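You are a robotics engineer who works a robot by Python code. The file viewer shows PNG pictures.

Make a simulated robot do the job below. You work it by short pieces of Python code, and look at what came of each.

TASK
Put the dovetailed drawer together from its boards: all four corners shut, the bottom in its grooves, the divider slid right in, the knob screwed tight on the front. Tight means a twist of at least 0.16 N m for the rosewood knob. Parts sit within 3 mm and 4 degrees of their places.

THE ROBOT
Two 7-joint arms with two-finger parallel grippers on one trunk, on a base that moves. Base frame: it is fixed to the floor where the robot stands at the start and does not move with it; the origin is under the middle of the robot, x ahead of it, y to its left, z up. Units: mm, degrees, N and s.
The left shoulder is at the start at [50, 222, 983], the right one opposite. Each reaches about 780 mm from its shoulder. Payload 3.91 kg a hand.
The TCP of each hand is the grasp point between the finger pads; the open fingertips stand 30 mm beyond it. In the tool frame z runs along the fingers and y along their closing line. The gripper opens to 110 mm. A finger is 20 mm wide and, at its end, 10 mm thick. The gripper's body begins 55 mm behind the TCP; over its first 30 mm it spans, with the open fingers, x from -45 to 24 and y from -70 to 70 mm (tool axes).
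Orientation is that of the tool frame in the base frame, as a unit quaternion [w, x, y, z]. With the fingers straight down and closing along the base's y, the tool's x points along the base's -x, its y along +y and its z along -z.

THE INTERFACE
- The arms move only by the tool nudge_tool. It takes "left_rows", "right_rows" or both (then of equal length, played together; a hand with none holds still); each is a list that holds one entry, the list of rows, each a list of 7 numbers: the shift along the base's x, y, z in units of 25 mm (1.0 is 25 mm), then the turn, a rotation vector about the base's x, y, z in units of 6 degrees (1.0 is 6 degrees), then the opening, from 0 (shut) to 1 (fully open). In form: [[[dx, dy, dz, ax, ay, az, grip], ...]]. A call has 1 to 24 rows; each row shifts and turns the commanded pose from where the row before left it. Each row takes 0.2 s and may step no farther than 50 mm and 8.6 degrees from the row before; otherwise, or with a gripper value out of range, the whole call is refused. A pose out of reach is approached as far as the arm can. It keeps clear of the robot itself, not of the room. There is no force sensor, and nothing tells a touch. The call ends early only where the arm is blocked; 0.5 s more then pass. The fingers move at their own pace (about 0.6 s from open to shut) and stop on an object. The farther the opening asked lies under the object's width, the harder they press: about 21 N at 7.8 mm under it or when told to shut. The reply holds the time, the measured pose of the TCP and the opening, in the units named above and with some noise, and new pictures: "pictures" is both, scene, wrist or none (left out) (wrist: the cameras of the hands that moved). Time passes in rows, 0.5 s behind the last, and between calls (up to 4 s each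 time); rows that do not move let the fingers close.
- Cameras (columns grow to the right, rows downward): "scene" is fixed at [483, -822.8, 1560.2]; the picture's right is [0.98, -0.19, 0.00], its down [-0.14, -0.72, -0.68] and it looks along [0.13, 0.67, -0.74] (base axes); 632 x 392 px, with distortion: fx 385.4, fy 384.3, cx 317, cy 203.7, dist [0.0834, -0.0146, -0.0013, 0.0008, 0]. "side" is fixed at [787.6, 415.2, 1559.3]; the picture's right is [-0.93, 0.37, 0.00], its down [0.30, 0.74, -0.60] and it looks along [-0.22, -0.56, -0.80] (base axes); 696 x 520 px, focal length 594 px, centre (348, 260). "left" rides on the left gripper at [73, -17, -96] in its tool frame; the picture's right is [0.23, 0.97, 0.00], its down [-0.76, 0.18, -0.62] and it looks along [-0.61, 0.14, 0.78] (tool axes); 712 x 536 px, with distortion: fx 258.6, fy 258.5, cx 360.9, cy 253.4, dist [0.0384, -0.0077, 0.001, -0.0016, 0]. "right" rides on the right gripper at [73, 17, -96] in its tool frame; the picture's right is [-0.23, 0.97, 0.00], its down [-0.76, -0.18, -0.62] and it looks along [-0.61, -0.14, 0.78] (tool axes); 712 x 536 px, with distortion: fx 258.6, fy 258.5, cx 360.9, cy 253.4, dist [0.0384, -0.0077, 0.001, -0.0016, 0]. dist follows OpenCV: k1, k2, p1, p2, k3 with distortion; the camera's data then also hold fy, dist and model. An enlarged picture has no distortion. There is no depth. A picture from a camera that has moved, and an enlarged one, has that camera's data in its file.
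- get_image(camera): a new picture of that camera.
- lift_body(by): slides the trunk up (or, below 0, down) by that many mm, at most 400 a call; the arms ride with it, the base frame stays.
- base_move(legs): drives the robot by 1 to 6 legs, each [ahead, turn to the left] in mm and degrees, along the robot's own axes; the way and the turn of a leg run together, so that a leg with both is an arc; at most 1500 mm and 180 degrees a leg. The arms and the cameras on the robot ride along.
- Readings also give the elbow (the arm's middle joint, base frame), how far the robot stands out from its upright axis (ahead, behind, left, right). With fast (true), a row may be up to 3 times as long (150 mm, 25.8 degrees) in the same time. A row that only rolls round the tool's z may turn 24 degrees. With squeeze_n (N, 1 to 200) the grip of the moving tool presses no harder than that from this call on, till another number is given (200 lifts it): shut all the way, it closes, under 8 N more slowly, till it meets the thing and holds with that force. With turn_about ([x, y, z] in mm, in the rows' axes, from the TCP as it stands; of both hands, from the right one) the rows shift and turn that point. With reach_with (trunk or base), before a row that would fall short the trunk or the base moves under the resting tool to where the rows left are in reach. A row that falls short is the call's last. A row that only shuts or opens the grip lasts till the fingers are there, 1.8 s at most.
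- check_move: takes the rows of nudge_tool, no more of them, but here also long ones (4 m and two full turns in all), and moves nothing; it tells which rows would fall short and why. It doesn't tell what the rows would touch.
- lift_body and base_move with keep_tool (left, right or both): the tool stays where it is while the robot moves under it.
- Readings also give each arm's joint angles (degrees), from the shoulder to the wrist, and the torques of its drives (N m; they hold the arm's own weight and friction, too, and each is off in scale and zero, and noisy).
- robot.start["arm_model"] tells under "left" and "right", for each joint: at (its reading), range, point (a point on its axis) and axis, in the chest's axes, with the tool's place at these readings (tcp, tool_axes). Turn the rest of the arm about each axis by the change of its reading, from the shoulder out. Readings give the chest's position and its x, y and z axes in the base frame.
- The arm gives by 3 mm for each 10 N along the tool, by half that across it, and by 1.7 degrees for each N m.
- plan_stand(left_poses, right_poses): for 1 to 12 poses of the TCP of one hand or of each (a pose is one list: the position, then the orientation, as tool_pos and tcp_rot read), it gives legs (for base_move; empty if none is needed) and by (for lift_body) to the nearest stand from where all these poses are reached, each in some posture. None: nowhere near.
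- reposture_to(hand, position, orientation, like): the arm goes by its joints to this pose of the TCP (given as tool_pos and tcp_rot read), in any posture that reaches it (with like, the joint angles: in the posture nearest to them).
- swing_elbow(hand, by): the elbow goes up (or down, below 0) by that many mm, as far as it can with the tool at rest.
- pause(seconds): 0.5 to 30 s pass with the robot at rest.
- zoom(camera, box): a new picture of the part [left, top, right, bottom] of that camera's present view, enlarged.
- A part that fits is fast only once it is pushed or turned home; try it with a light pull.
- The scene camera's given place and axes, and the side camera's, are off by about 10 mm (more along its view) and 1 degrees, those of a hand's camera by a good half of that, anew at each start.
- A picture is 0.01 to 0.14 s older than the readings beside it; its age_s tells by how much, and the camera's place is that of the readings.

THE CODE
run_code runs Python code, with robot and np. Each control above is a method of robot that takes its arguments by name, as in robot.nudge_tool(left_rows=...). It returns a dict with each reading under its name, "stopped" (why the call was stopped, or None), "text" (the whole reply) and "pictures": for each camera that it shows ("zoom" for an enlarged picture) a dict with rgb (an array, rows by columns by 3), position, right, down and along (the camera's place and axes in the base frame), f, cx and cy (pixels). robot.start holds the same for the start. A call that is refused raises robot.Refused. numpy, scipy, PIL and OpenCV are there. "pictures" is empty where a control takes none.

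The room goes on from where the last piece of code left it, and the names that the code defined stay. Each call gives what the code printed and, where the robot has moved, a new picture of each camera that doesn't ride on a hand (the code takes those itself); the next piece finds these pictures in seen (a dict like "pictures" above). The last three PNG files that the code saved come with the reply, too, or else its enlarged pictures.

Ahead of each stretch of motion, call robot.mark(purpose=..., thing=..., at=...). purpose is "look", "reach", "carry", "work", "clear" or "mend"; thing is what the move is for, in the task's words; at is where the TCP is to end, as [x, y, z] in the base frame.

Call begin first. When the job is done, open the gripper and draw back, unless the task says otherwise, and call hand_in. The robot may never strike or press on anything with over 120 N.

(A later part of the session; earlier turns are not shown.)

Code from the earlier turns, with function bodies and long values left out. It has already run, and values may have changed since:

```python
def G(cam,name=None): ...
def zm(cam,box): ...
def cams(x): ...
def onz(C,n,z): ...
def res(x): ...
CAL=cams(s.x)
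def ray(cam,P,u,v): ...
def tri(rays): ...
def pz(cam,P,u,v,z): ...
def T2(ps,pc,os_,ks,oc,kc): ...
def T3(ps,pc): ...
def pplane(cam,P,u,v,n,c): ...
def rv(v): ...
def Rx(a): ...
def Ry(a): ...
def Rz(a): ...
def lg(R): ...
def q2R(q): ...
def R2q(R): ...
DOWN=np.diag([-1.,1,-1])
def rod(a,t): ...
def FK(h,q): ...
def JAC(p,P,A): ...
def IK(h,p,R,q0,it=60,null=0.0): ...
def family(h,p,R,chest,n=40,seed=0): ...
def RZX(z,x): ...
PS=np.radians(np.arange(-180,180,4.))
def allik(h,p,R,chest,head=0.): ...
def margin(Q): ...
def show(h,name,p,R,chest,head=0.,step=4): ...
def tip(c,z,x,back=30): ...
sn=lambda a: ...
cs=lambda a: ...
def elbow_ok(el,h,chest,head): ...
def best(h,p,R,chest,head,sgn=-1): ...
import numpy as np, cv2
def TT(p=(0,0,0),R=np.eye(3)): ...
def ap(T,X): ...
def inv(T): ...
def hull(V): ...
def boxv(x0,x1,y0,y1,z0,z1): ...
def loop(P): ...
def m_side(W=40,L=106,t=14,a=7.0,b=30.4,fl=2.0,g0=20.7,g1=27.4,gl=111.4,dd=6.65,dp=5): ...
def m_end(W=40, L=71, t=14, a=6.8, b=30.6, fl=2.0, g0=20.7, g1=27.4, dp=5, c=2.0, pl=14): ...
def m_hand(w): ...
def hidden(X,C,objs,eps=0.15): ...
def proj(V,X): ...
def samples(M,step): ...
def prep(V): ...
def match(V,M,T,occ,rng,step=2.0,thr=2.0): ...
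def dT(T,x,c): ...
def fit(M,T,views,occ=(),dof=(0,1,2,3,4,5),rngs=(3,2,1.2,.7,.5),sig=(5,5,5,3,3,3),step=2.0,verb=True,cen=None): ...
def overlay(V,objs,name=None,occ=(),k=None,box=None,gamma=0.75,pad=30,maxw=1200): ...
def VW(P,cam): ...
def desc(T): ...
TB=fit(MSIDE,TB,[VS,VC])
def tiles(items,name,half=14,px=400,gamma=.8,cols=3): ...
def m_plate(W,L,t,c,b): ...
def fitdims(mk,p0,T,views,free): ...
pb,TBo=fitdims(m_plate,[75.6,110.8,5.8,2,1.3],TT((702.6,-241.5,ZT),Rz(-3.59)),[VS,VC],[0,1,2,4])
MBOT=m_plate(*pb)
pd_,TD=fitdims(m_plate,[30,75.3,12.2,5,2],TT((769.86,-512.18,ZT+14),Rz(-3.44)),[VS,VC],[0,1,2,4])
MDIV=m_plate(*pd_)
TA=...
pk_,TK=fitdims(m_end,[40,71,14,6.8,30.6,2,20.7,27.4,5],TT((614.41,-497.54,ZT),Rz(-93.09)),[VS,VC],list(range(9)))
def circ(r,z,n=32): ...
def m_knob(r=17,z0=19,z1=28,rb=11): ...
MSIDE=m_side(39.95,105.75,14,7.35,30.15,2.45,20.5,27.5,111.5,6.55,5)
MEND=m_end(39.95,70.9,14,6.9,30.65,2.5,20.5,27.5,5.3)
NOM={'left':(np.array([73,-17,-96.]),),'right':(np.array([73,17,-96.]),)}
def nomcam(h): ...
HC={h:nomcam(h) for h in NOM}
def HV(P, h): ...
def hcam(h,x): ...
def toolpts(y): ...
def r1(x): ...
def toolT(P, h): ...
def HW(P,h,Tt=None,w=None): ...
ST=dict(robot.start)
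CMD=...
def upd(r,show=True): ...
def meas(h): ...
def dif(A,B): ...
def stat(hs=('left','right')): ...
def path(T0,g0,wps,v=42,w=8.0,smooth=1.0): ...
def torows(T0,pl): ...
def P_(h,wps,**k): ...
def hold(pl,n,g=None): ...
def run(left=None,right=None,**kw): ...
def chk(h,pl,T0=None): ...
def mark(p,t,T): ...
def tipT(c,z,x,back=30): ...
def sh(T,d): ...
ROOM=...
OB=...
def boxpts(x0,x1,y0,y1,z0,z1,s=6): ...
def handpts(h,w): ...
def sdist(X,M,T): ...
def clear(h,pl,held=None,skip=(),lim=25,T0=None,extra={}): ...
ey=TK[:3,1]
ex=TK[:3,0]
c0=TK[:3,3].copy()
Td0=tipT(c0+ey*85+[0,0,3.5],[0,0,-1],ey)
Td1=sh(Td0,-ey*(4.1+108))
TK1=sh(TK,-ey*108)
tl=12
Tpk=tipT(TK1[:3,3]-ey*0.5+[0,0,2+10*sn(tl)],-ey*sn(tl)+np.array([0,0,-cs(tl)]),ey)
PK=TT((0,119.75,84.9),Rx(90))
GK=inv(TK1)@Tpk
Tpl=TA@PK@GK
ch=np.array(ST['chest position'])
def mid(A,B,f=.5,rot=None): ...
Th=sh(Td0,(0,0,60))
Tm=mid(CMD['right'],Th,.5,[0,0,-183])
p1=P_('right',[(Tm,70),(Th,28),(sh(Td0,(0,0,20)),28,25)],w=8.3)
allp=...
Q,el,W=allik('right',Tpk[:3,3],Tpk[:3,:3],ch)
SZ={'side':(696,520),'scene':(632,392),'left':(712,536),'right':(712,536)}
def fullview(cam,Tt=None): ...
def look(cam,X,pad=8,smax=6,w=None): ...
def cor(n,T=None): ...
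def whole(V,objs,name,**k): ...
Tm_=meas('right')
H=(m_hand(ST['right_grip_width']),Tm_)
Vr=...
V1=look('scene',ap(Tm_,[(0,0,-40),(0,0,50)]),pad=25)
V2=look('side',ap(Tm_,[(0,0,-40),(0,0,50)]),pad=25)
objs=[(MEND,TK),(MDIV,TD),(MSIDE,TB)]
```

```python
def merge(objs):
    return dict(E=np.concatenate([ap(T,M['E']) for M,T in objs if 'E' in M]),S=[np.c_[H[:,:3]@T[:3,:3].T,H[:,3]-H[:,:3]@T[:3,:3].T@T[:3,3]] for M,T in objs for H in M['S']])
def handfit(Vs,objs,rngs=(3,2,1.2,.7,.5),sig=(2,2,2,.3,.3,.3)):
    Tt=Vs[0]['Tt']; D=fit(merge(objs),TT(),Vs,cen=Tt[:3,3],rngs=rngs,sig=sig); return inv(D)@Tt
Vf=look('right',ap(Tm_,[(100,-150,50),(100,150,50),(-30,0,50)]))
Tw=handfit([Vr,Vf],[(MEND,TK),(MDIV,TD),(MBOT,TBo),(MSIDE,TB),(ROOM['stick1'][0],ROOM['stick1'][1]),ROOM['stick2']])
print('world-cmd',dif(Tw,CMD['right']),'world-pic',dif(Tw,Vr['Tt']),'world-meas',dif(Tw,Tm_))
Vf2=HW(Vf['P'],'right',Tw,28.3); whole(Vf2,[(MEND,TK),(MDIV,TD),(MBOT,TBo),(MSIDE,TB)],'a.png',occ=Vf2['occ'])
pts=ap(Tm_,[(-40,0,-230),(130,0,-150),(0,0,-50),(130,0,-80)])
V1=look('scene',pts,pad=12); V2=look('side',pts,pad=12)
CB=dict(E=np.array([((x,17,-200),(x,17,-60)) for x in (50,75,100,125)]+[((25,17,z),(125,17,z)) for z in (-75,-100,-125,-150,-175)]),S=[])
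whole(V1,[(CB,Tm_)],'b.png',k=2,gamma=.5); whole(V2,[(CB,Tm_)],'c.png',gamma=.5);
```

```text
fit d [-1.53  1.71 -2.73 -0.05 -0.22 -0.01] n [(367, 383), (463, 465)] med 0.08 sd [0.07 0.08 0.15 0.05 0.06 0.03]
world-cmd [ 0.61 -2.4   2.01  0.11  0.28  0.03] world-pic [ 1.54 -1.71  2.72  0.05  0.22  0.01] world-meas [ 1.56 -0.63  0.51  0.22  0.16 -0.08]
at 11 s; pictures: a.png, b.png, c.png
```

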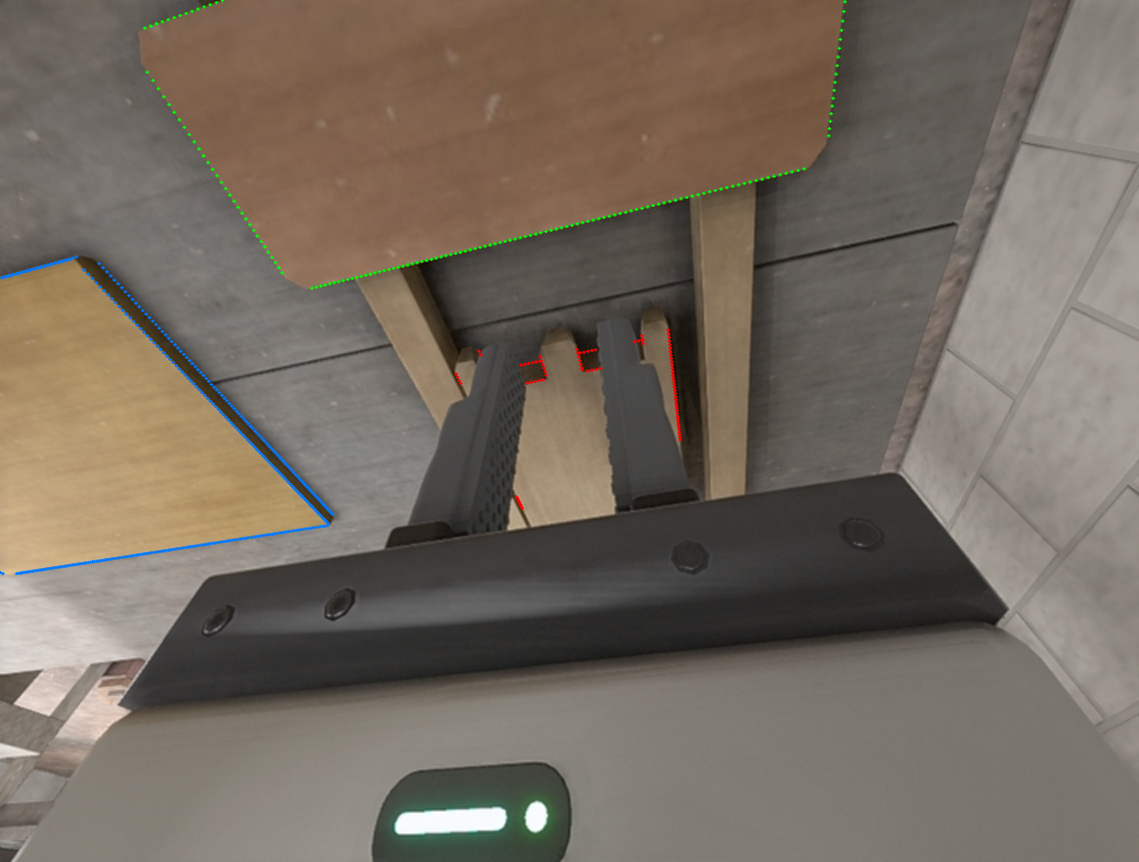

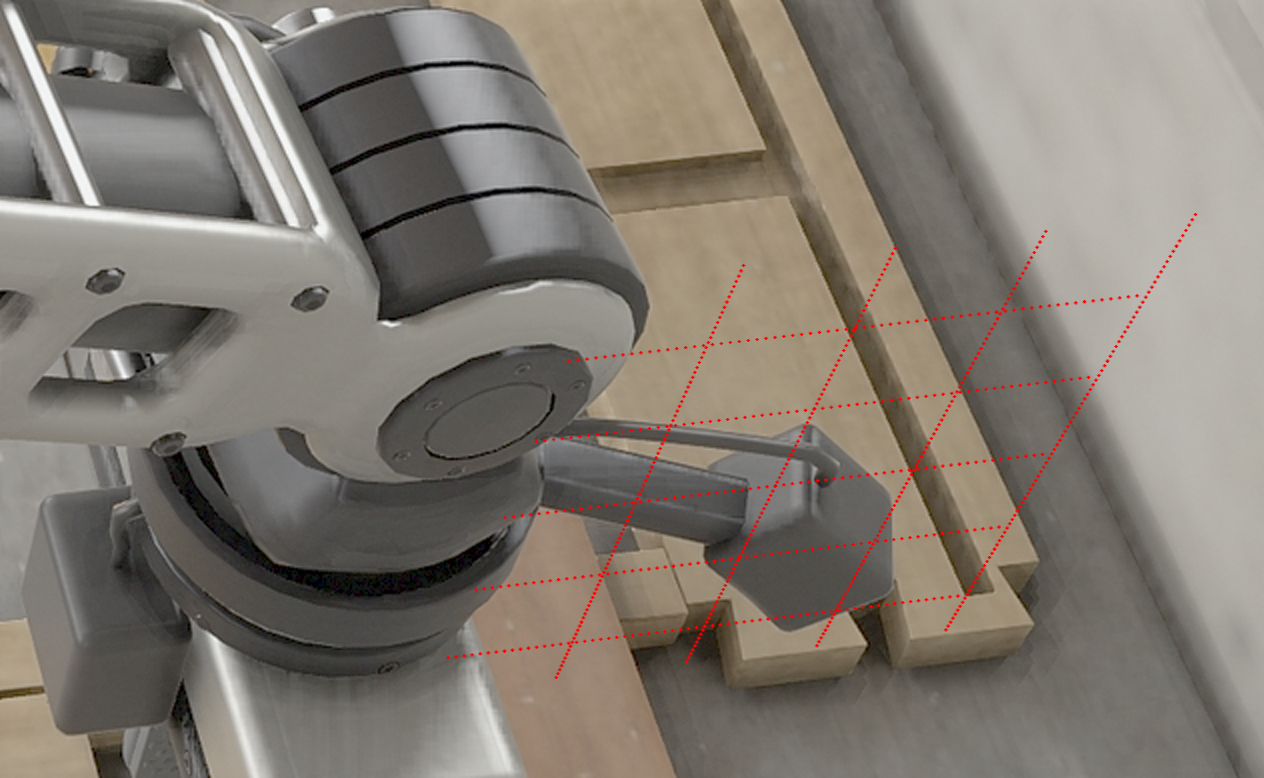

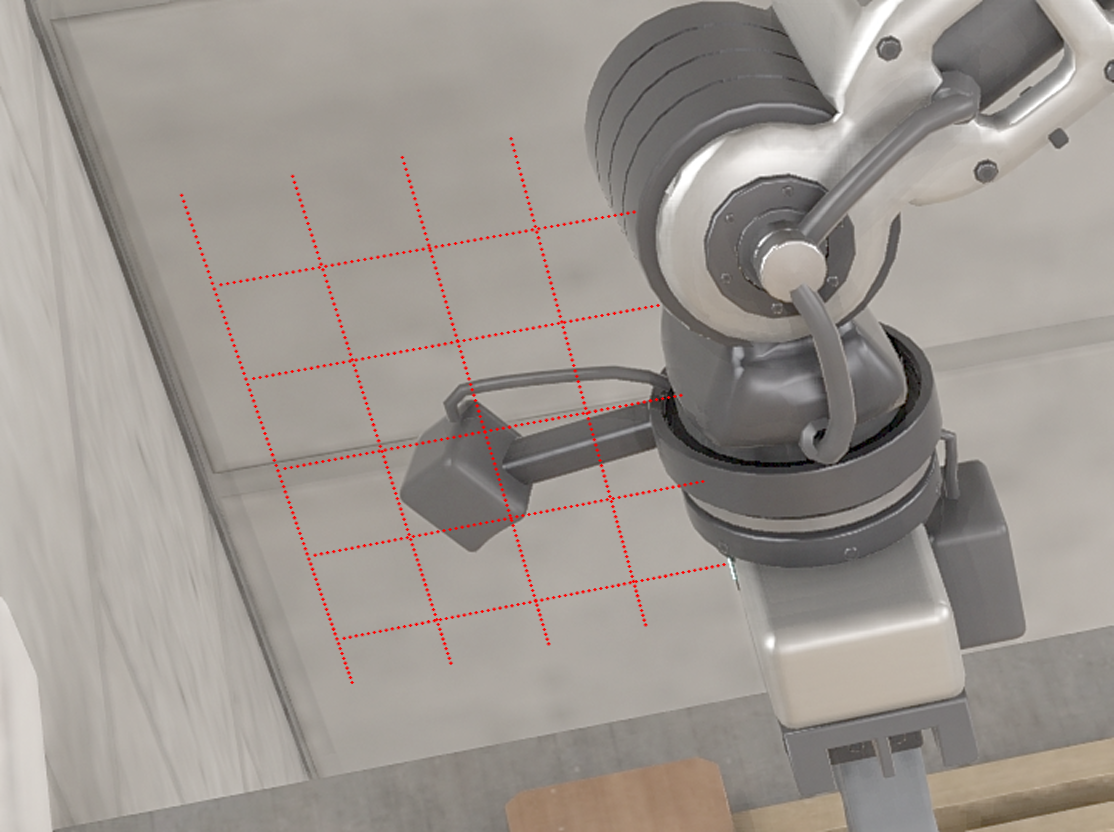

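```python
_hp=handpts
def handpts(h,w):
    d=_hp(h,w); y=NOM[h][0][1]*1.15; d['cam']=np.vstack([boxpts(62,100,y-19,y+19,-131,-91,10),boxpts(30,70,y*.6-8,y*.6+8,-128,-112,10)]); return d
_mh=m_hand
def m_hand(w):
    M=_mh(w); M['S']=M['S'][:2]+[hull(boxv(-36,36,-36,36,-160,-105)),hull(boxv(-42,42,-42,42,-230,-155))]+M['S'][3:]; return M
CMD['right']=Tw.copy()
dr=113
Td1=sh(Td0,-ey*(4.1+dr)); TK1=sh(TK,-ey*dr)
Tpk=tipT(TK1[:3,3]-ex*0.5+[0,0,2+10*sn(tl)]-ey*1,-ey*sn(tl)+np.array([0,0,-cs(tl)]),ey)
pa=P_('right',[(Td0,28,12)],smooth=.7)
pb_=path(Td0,28,[(Td1,28,20)])
pc=path(Td1,28,[(sh(Td1,ey*4+[0,0,6]),28,12),(sh(Td1,ey*2+[0,0,30]),40,25),(sh(Tpk,(15,0,32)),90),(sh(Tpk,(0,0,20)),90,20)],smooth=.8)
clear('right',pa+pb_,skip=('back',),lim=12); OB['back'][1]=TK1; clear('right',pc+[(Tpk,90)],T0=Td1,lim=12); chk('right',pa+pb_+pc)
mark('work','back board',Td1)
ok=run(right=pa+pb_); stat(['right'])
V1=look('scene',cor('back')); TK1=fit(MEND,TK1,[V1],dof=(0,1,5),rngs=(4,3,2,1,.6)); OB['back'][1]=TK1; print(desc(TK1)); whole(V1,[(MEND,TK1)],'a.png',occ=V1['occ'],k=2);
```

```text
clear right 11 [(('fing', 'table'), (3.5, 2))]
clear right 7 [(('fing', 'back'), (0.9, 0)), (('fing', 'table'), (2.0, 6)), (('fing', 'stick2'), (7.0, 6)), (('fing', 'stick1'), (7.5, 6))]
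check right 17 rows: every row is in reach
t 13.9 chest [273.8, 0.5, 1147.5] [276.3, -1.8, 0.1]
right [581.1, -492.1, 811.6] meas-cmd [-1.22  3.73 -1.4  -0.13 -0.45  0.33] w 28.3 
   q [94.9, 93.0, -123.0, 101.9, -96.7, 62.2, 13.7] el [324.4, -519.1, 1134.5] 
   tq [5.53, -0.54, 4.95, 0.44, 0.07, 0.0, 0.17]
fit d [-0.61 -0.62  0.    0.    0.    0.23] n [(468, 468)] med 0.074 sd [0.14 0.04 0.04]
[ 500.91 -492.1   779.5    -0.     -0.    -92.85]
at 14 s; pictures: scene, side, a.png
```

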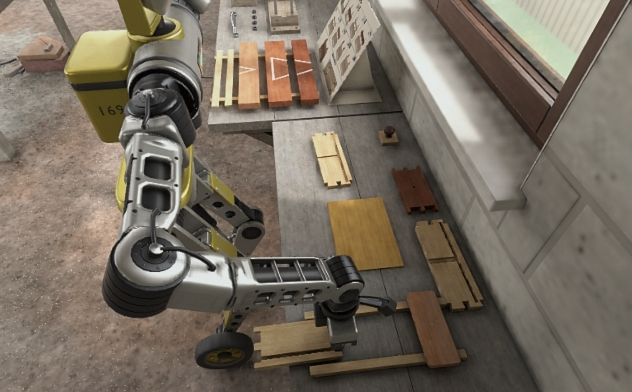

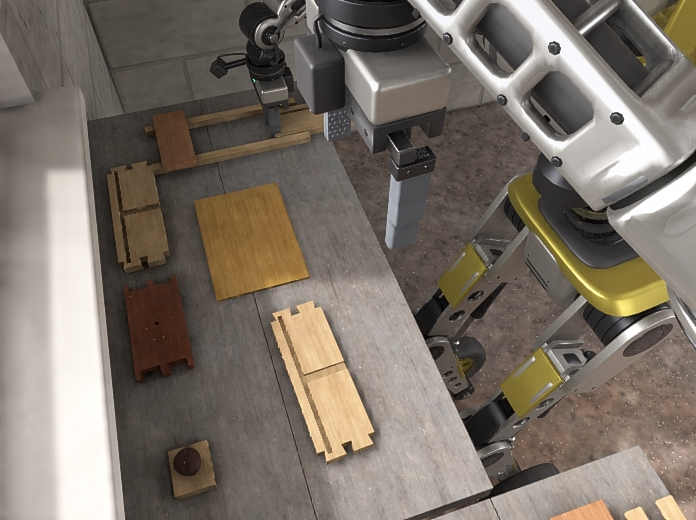

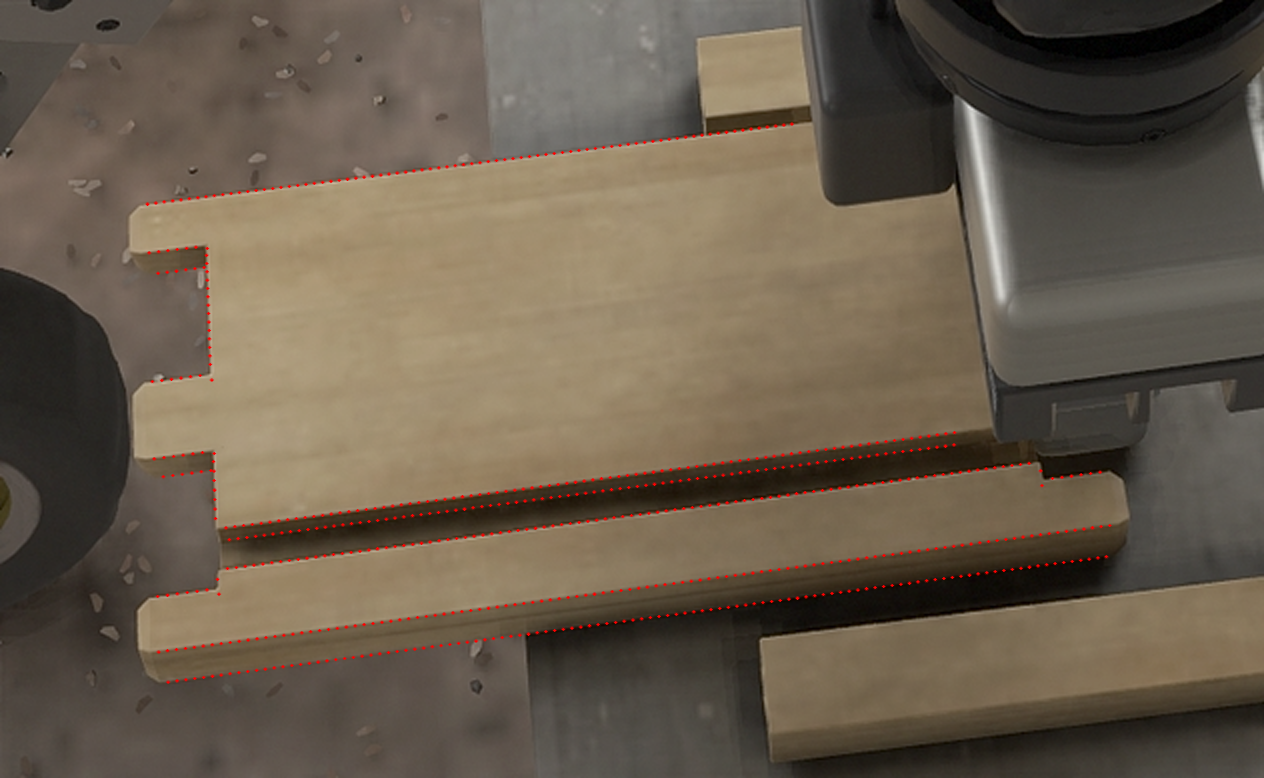

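```python
ey=TK1[:3,1]; ex=TK1[:3,0]
Tpk=tipT(TK1[:3,3]+[0,0,2+10*sn(tl)]-ey*1,-ey*sn(tl)+np.array([0,0,-cs(tl)]),ey)
pc=P_('right',[(sh(Td1,ey*5+[0,0,5]),28,10),(sh(Td1,ey*4+[0,0,32]),28,25),(sh(Tpk,(20,0,34)),92),(sh(Tpk,(0,0,17)),92,20)],smooth=.8)
clear('right',pc+[(Tpk,92)],lim=12); chk('right',pc)
mark('reach','back board',Tpk)
run(right=pc); stat(['right'])
Tm_=meas('right')
Vf=look('right',ap(Tm_,[(100,-150,50),(100,150,50),(-30,0,50)]))
Tw=handfit([Vf],[OB['back'],ROOM['stick1'],ROOM['stick2']])
print('world-cmd',dif(Tw,CMD['right']),'world-pic',dif(Tw,Vf['Tt']),'world-meas',dif(Tw,Tm_))
Vf2=HW(Vf['P'],'right',Tw,92); whole(Vf2,[OB['back'],(m_hand(ST['right_grip_width']),Tw)],'a.png',occ=Vf2['occ'])
V1=look('scene',cor('back')); whole(V1,[OB['back'],(m_hand(ST['right_grip_width']),Tw)],'b.png',k=2);
```

```text
clear right 7 [(('fing', 'back'), (1.8, 0)), (('fing', 'table'), (2.0, 6)), (('fing', 'stick2'), (7.3, 6)), (('fing', 'stick1'), (7.5, 6))]
check right 6 rows: every row is in reach
t 15.6 chest [273.9, 0.4, 1147.5] [276.3, -1.8, 0.1]
right [505.4, -490.0, 829.1] meas-cmd [-0.74  2.36 -0.82 -0.29 -0.29  0.12] w 91.7 
   q [92.0, 101.2, -118.2, 109.2, -97.2, 76.9, 12.1] el [284.3, -518.0, 1136.5] 
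   tq [3.91, 0.51, 5.17, 1.03, 0.04, 0.23, 0.19]
fit d [-1.57  1.79 -1.8   0.08 -0.35 -0.02] n [(537, 538)] med 0.111 sd [0.18 0.25 0.16 0.35 0.16 0.05]
world-cmd [ 0.52  1.13 -0.3  -0.32 -0.06  0.24] world-pic [ 1.58 -1.79  1.8  -0.08  0.35  0.02] world-meas [ 1.27 -1.23  0.53 -0.03  0.22  0.12]
at 16 s; pictures: scene, side, a.png, b.png
```

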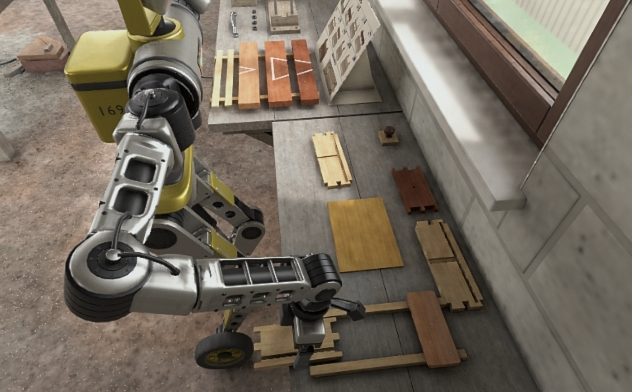

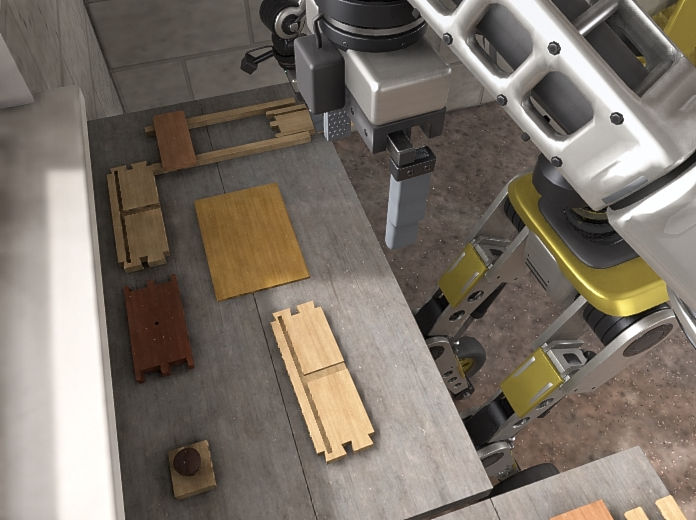

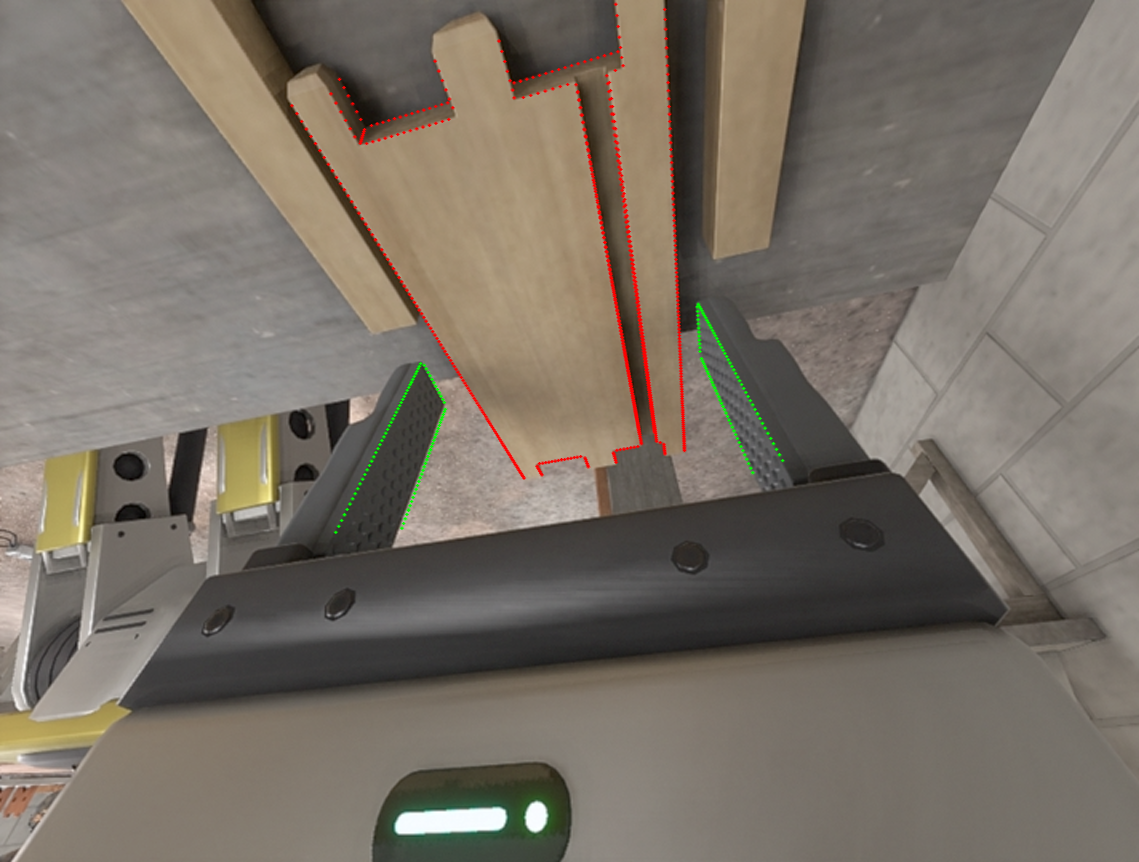

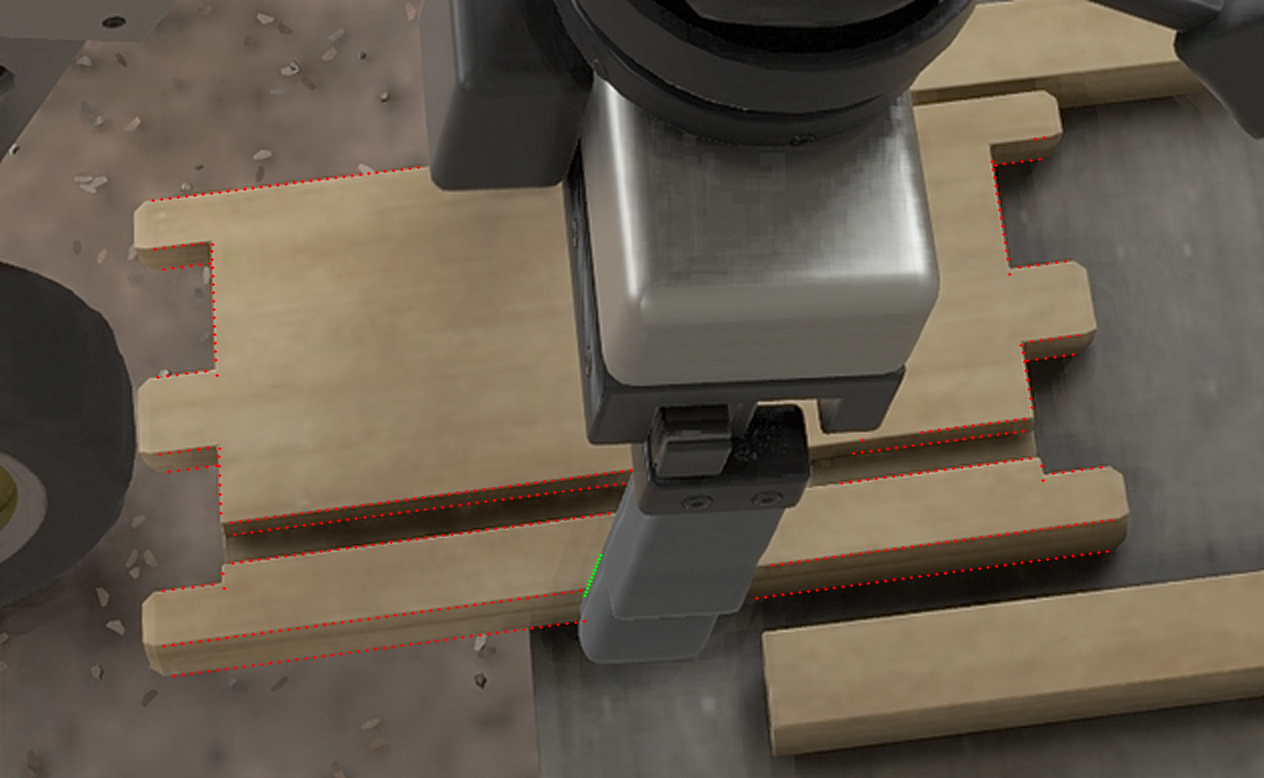

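```python
CMD['right']=Tw.copy()
pa=P_('right',[(Tpk,92,12)],smooth=.7)
GK=inv(TK1)@Tpk; Tpl=TA@PK@GK
Tu=sh(Tpk,(0,0,70))
wp=[(Tu,0,28),(sh(mid(Tu,Tpl,.5),(30,-30,90)),),(sh(Tpl,(0,-30,75)),),(sh(Tpl,(0,0,45)),None,30),(sh(Tpl,(0,0,20)),None,18)]
pb_=path(Tpk,0,wp)
chk('right',pa+pb_); clear('right',pb_,held=('back',inv(GK),80),T0=Tpk)
run(right=hold(pa,1,0)); stat(['right'])
Tm_=meas('right')
Vf=look('right',ap(Tm_,[(100,-100,30),(100,100,30),(-30,0,50)]))
Tn=fit(MEND,Vf['Tt']@inv(GK),[Vf]); GK1=inv(Tn)@Vf['Tt']; print('in hand',dif(GK1,GK))
whole(Vf,[(MEND,Tn),(m_hand(ST['right_grip_width']),Vf['Tt'])],'a.png',occ=Vf['occ']);
```

```text
check right 25 rows: every row is in reach
clear right 22 [(('held', 'stick1'), (3.1, 0)), (('held', 'table'), (4.5, 0)), (('fing', 'table'), (6.5, 0)), (('fing', 'stick2'), (8.2, 0)), (('fing', 'stick1'), (8.4, 0)), (('held', 'stick2'), (11.4, 0)), (('held', 'A'), (11.5, 21))]
t 17.3 chest [273.8, 0.5, 1147.5] [276.3, -1.8, 0.1]
right [504.9, -491.9, 811.4] meas-cmd [-1.24  0.46 -1.52  0.06 -0.41  0.19] w 79.3 
   q [90.4, 99.6, -120.2, 107.1, -96.7, 73.1, 11.6] el [289.6, -516.6, 1135.8] 
   tq [4.25, 0.16, 4.74, 0.88, 0.04, 0.14, 0.15]
fit d [ 0.04  0.55 -0.23 -0.25  0.01 -0.17] n [(533, 535)] med 0.1 sd [0.12 0.04 0.18 0.36 0.13 0.05]
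in hand [ 0.65 -0.02  0.24 -0.    0.25  0.17]
at 17 s; pictures: scene, side, a.png
```

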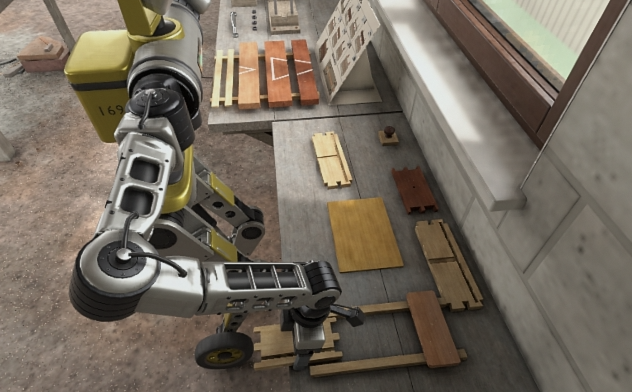

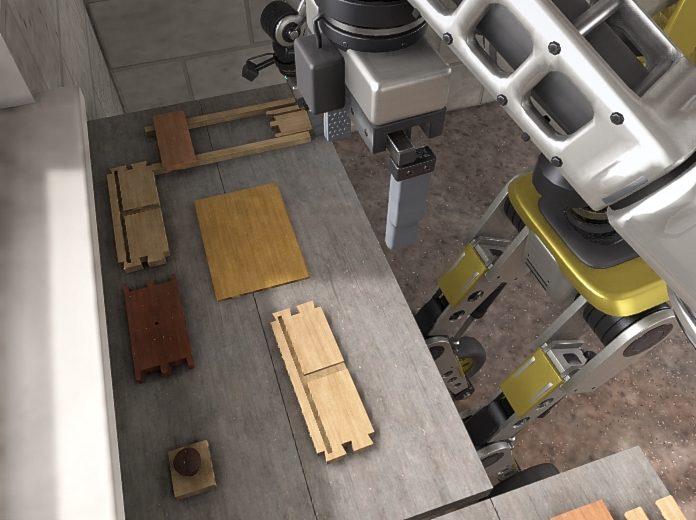

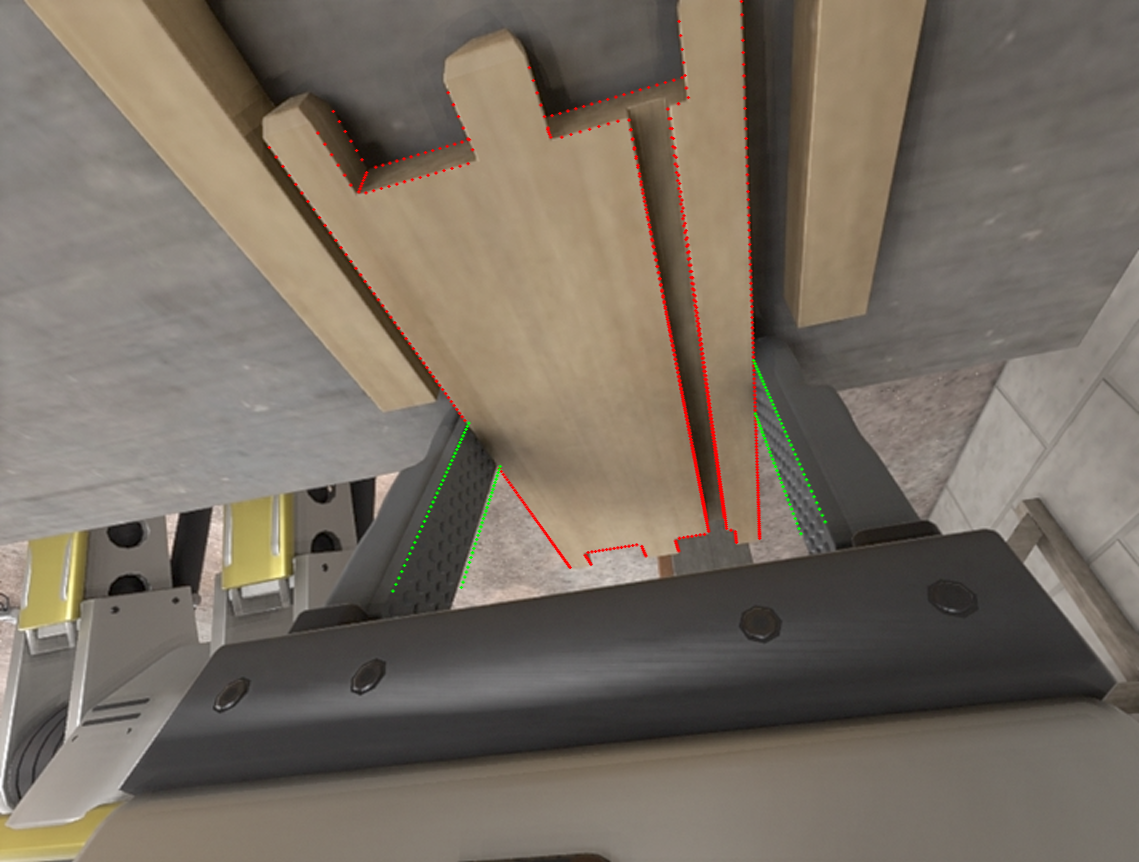

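```python
GK=GK1.copy(); GK[0,3]=0; Tpl=TA@PK@GK
pb_=P_('right',[(Tu,0,28),(sh(mid(Tu,Tpl,.5),(30,-30,90)),),(sh(Tpl,(0,-30,75)),),(sh(Tpl,(0,0,45)),None,30),(sh(Tpl,(0,0,22)),None,18)])
mark('carry','back board',Tpl)
run(right=pb_); stat(['right'])
Tm_=meas('right'); TKn_=Tm_@inv(GK)
Vf=look('right',ap(Tm_,[(100,-100,30),(100,100,30),(-30,0,50)]))
Tn=fit(MEND,Vf['Tt']@inv(GK),[Vf]); GK2=inv(Tn)@Vf['Tt']; print('in hand',dif(GK2,GK1))
X=np.vstack([cor('back',TKn_),ap(TA,[(40,60,0),(-40,60,0),(40,120,0),(-40,120,0)])])
V1=look('scene',X); V2=look('side',X)
TKw=fit(MEND,Tm_@inv(GK2),[V1,V2],occ=[OB['A']]); print('back rel. place',dif(inv(TA)@TKw,PK))
whole(Vf,[(MEND,Tn),OB['A']],'a.png',occ=Vf['occ']); whole(V1,[(MEND,TKw),OB['A']],'b.png',occ=V1['occ'],k=2); whole(V2,[(MEND,TKw),OB['A']],'c.png',occ=V2['occ']);
```

```text
t 22.2 chest [273.9, 0.5, 1147.5] [276.3, -1.8, 0.1]
right [682.1, 132.4, 889.6] meas-cmd [ 0.48  2.29 -2.02 -0.04  0.29  0.35] w 79.3 
   q [48.4, 19.7, -75.9, 87.1, -57.5, 27.1, -74.7] el [541.2, -303.8, 963.3] 
   tq [12.66, -1.63, 5.76, 4.24, 0.55, -0.28, 0.09]
fit d [-0.41  0.13 -0.07 -0.09 -0.04  0.42] n [(533, 536)] med 0.116 sd [0.04 0.25 0.16 0.15 0.05 0.41]
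in hand [-0.43  0.04  0.11  0.09 -0.42 -0.04]
fit d [-0.85 -1.84  1.44  0.59 -0.46  0.18] n [(283, 304), (332, 363)] med 0.152 sd [0.09 0.17 0.18 0.14 0.09 0.18]
back rel. place [-1.09  0.53 21.36  0.46 -0.21  0.95]
at 22 s; pictures: scene, side, a.png, b.png, c.png
```

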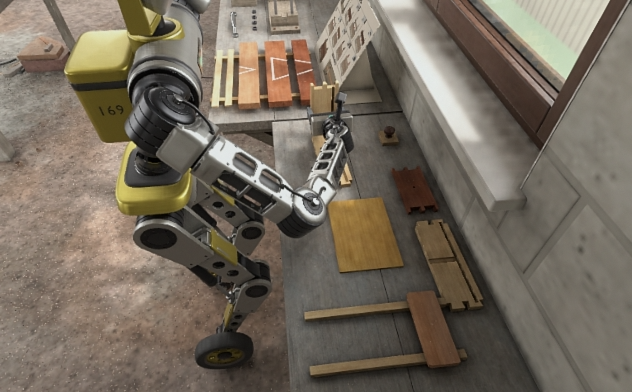

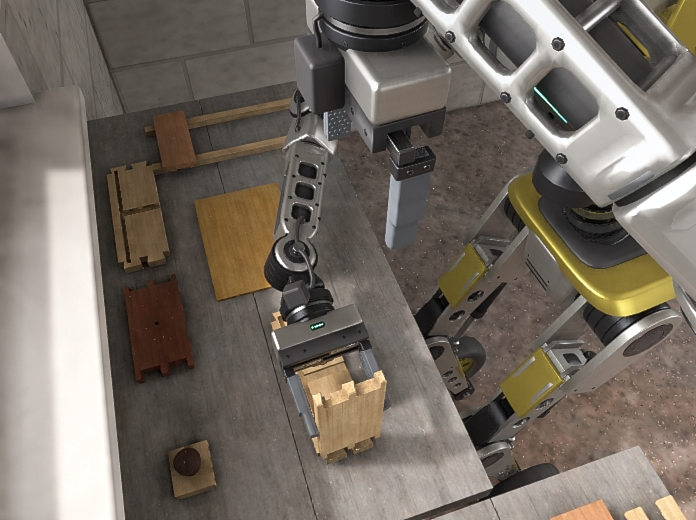

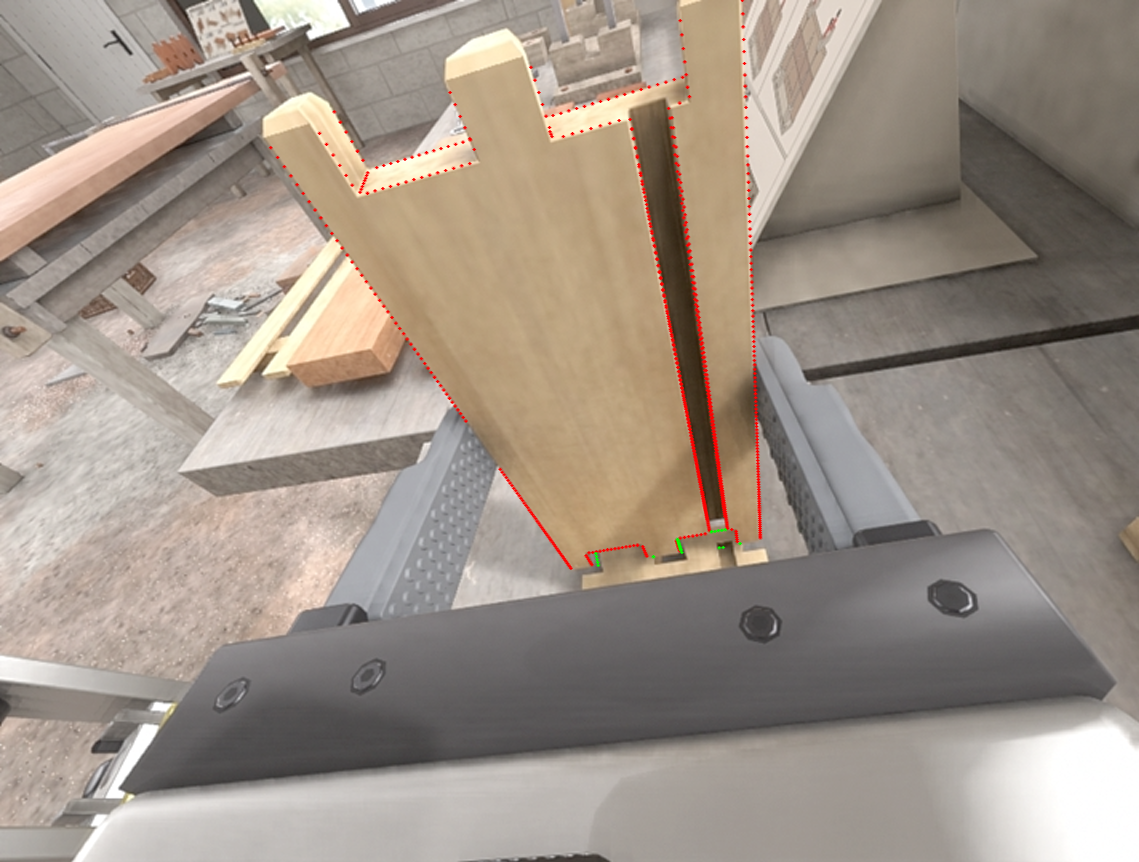

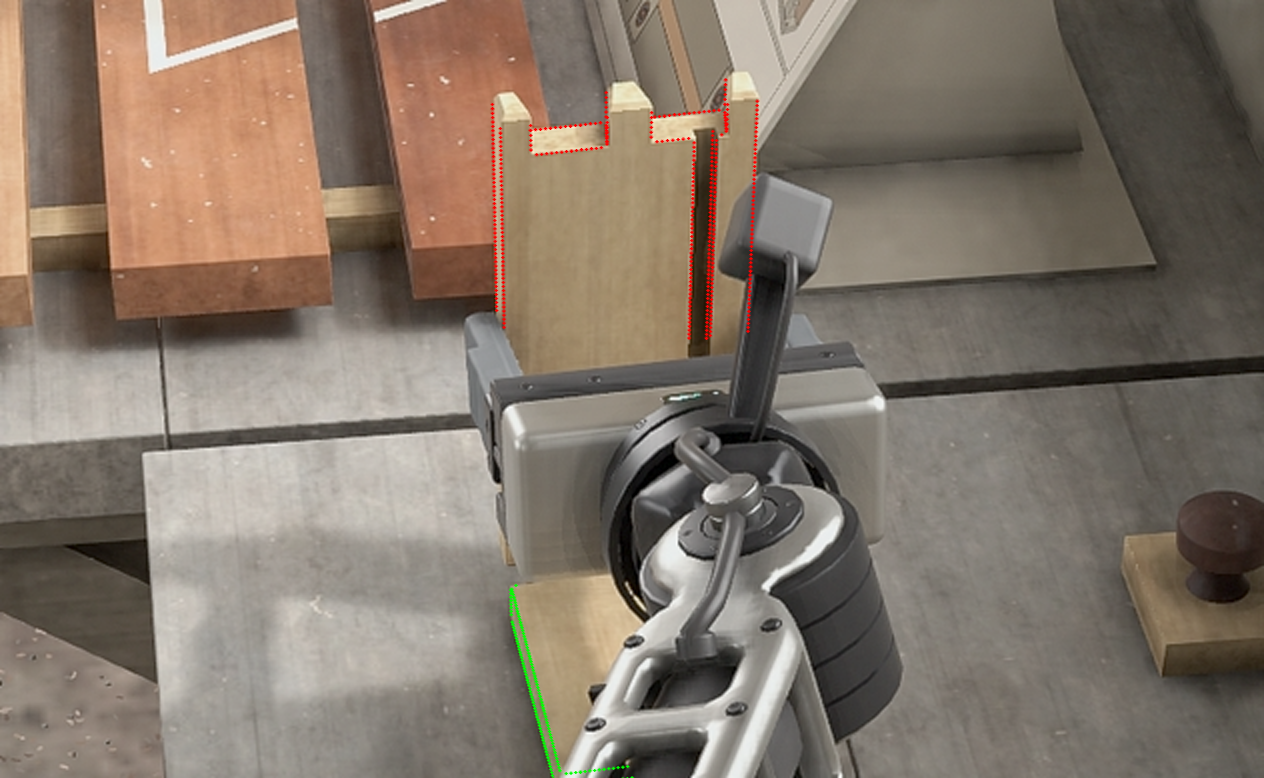

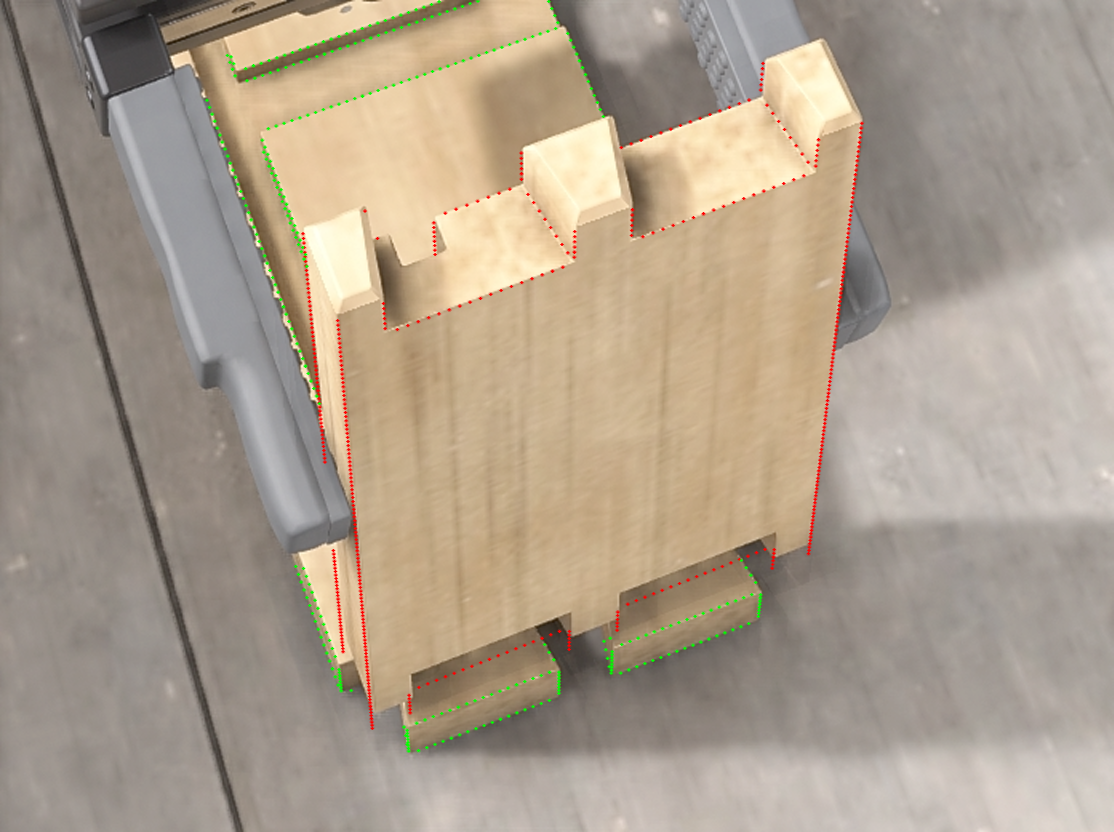

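```python
def score(M,T,views,occ=()):
    ms=[match(V,M,T,occ,.5) for V in views]; ms=[m for m in ms if m is not None]
    return sum((m['w']*np.exp(-.5*(m['off']/.25)**2)).sum() for m in ms)/sum(m['nall'] for m in ms)
def mfit(M,T,views,occ=(),n=6,sp=(1,1,1,.7,.7,.7),dof=(0,1,2,3,4,5),rngs=(2.5,1.5,.8,.5),**k):
    rng=np.random.default_rng(1); c=ap(T,np.array(M['E']).reshape(-1,3).mean(0)); out=[]; mk=np.zeros(6); mk[list(dof)]=1
    for i in range(n):
        Tn=fit(M,dT(T,rng.normal(size=6)*sp*mk*(i>0),c),views,occ,dof=dof,rngs=rngs,verb=False,**k); out.append((score(M,Tn,views,occ),Tn))
    out.sort(key=lambda a:-a[0])
    print('mfit',[round(float(s),2) for s,_ in out],'d',dif(out[0][1],T),'2nd',dif(out[1][1],out[0][1])); return out[0][1]
TKw=mfit(MEND,dT(TKw,np.array([0,-1,0,-1,0,0.]),TKw[:3,3]),[V1,V2],occ=[OB['A']]); print('back rel. place',dif(inv(TA)@TKw,PK))
print('hand world-cmd',dif(TKw@GK,CMD['right']),'world-pic',dif(TKw@GK,Vf['Tt']),'world-meas',dif(TKw@GK,Tm_))
whole(V1,[(MEND,TKw),OB['A']],'b.png',occ=V1['occ'],k=2); whole(V2,[(MEND,TKw),OB['A']],'c.png',occ=V2['occ']);
Vj=look('right',ap(TA,[(45,100,14),(-45,100,14),(45,120,30),(-45,120,30)]))
Vj=HW(Vj['P'],'right',TKw@GK2); whole(Vj,[(MEND,TKw),OB['A']],'a.png');
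```

```text
mfit [0.66, 0.66, 0.66, 0.66, 0.66, 0.32] d [-0.55 -0.19 -0.19  0.08  0.5  -0.3 ] 2nd [-0.  0.  0.  0. -0.  0.]
back rel. place [-1.64 -0.66 21.17 -0.46  0.29  0.65]
hand world-cmd [-1.23 -0.61 -0.56 -0.46  0.3   0.65] world-pic [-1.28 -3.    2.33 -0.5  -0.01  0.47] world-meas [-1.72 -2.9   1.46 -0.41  0.    0.3 ]
at 22 s; pictures: b.png, c.png, a.png
```

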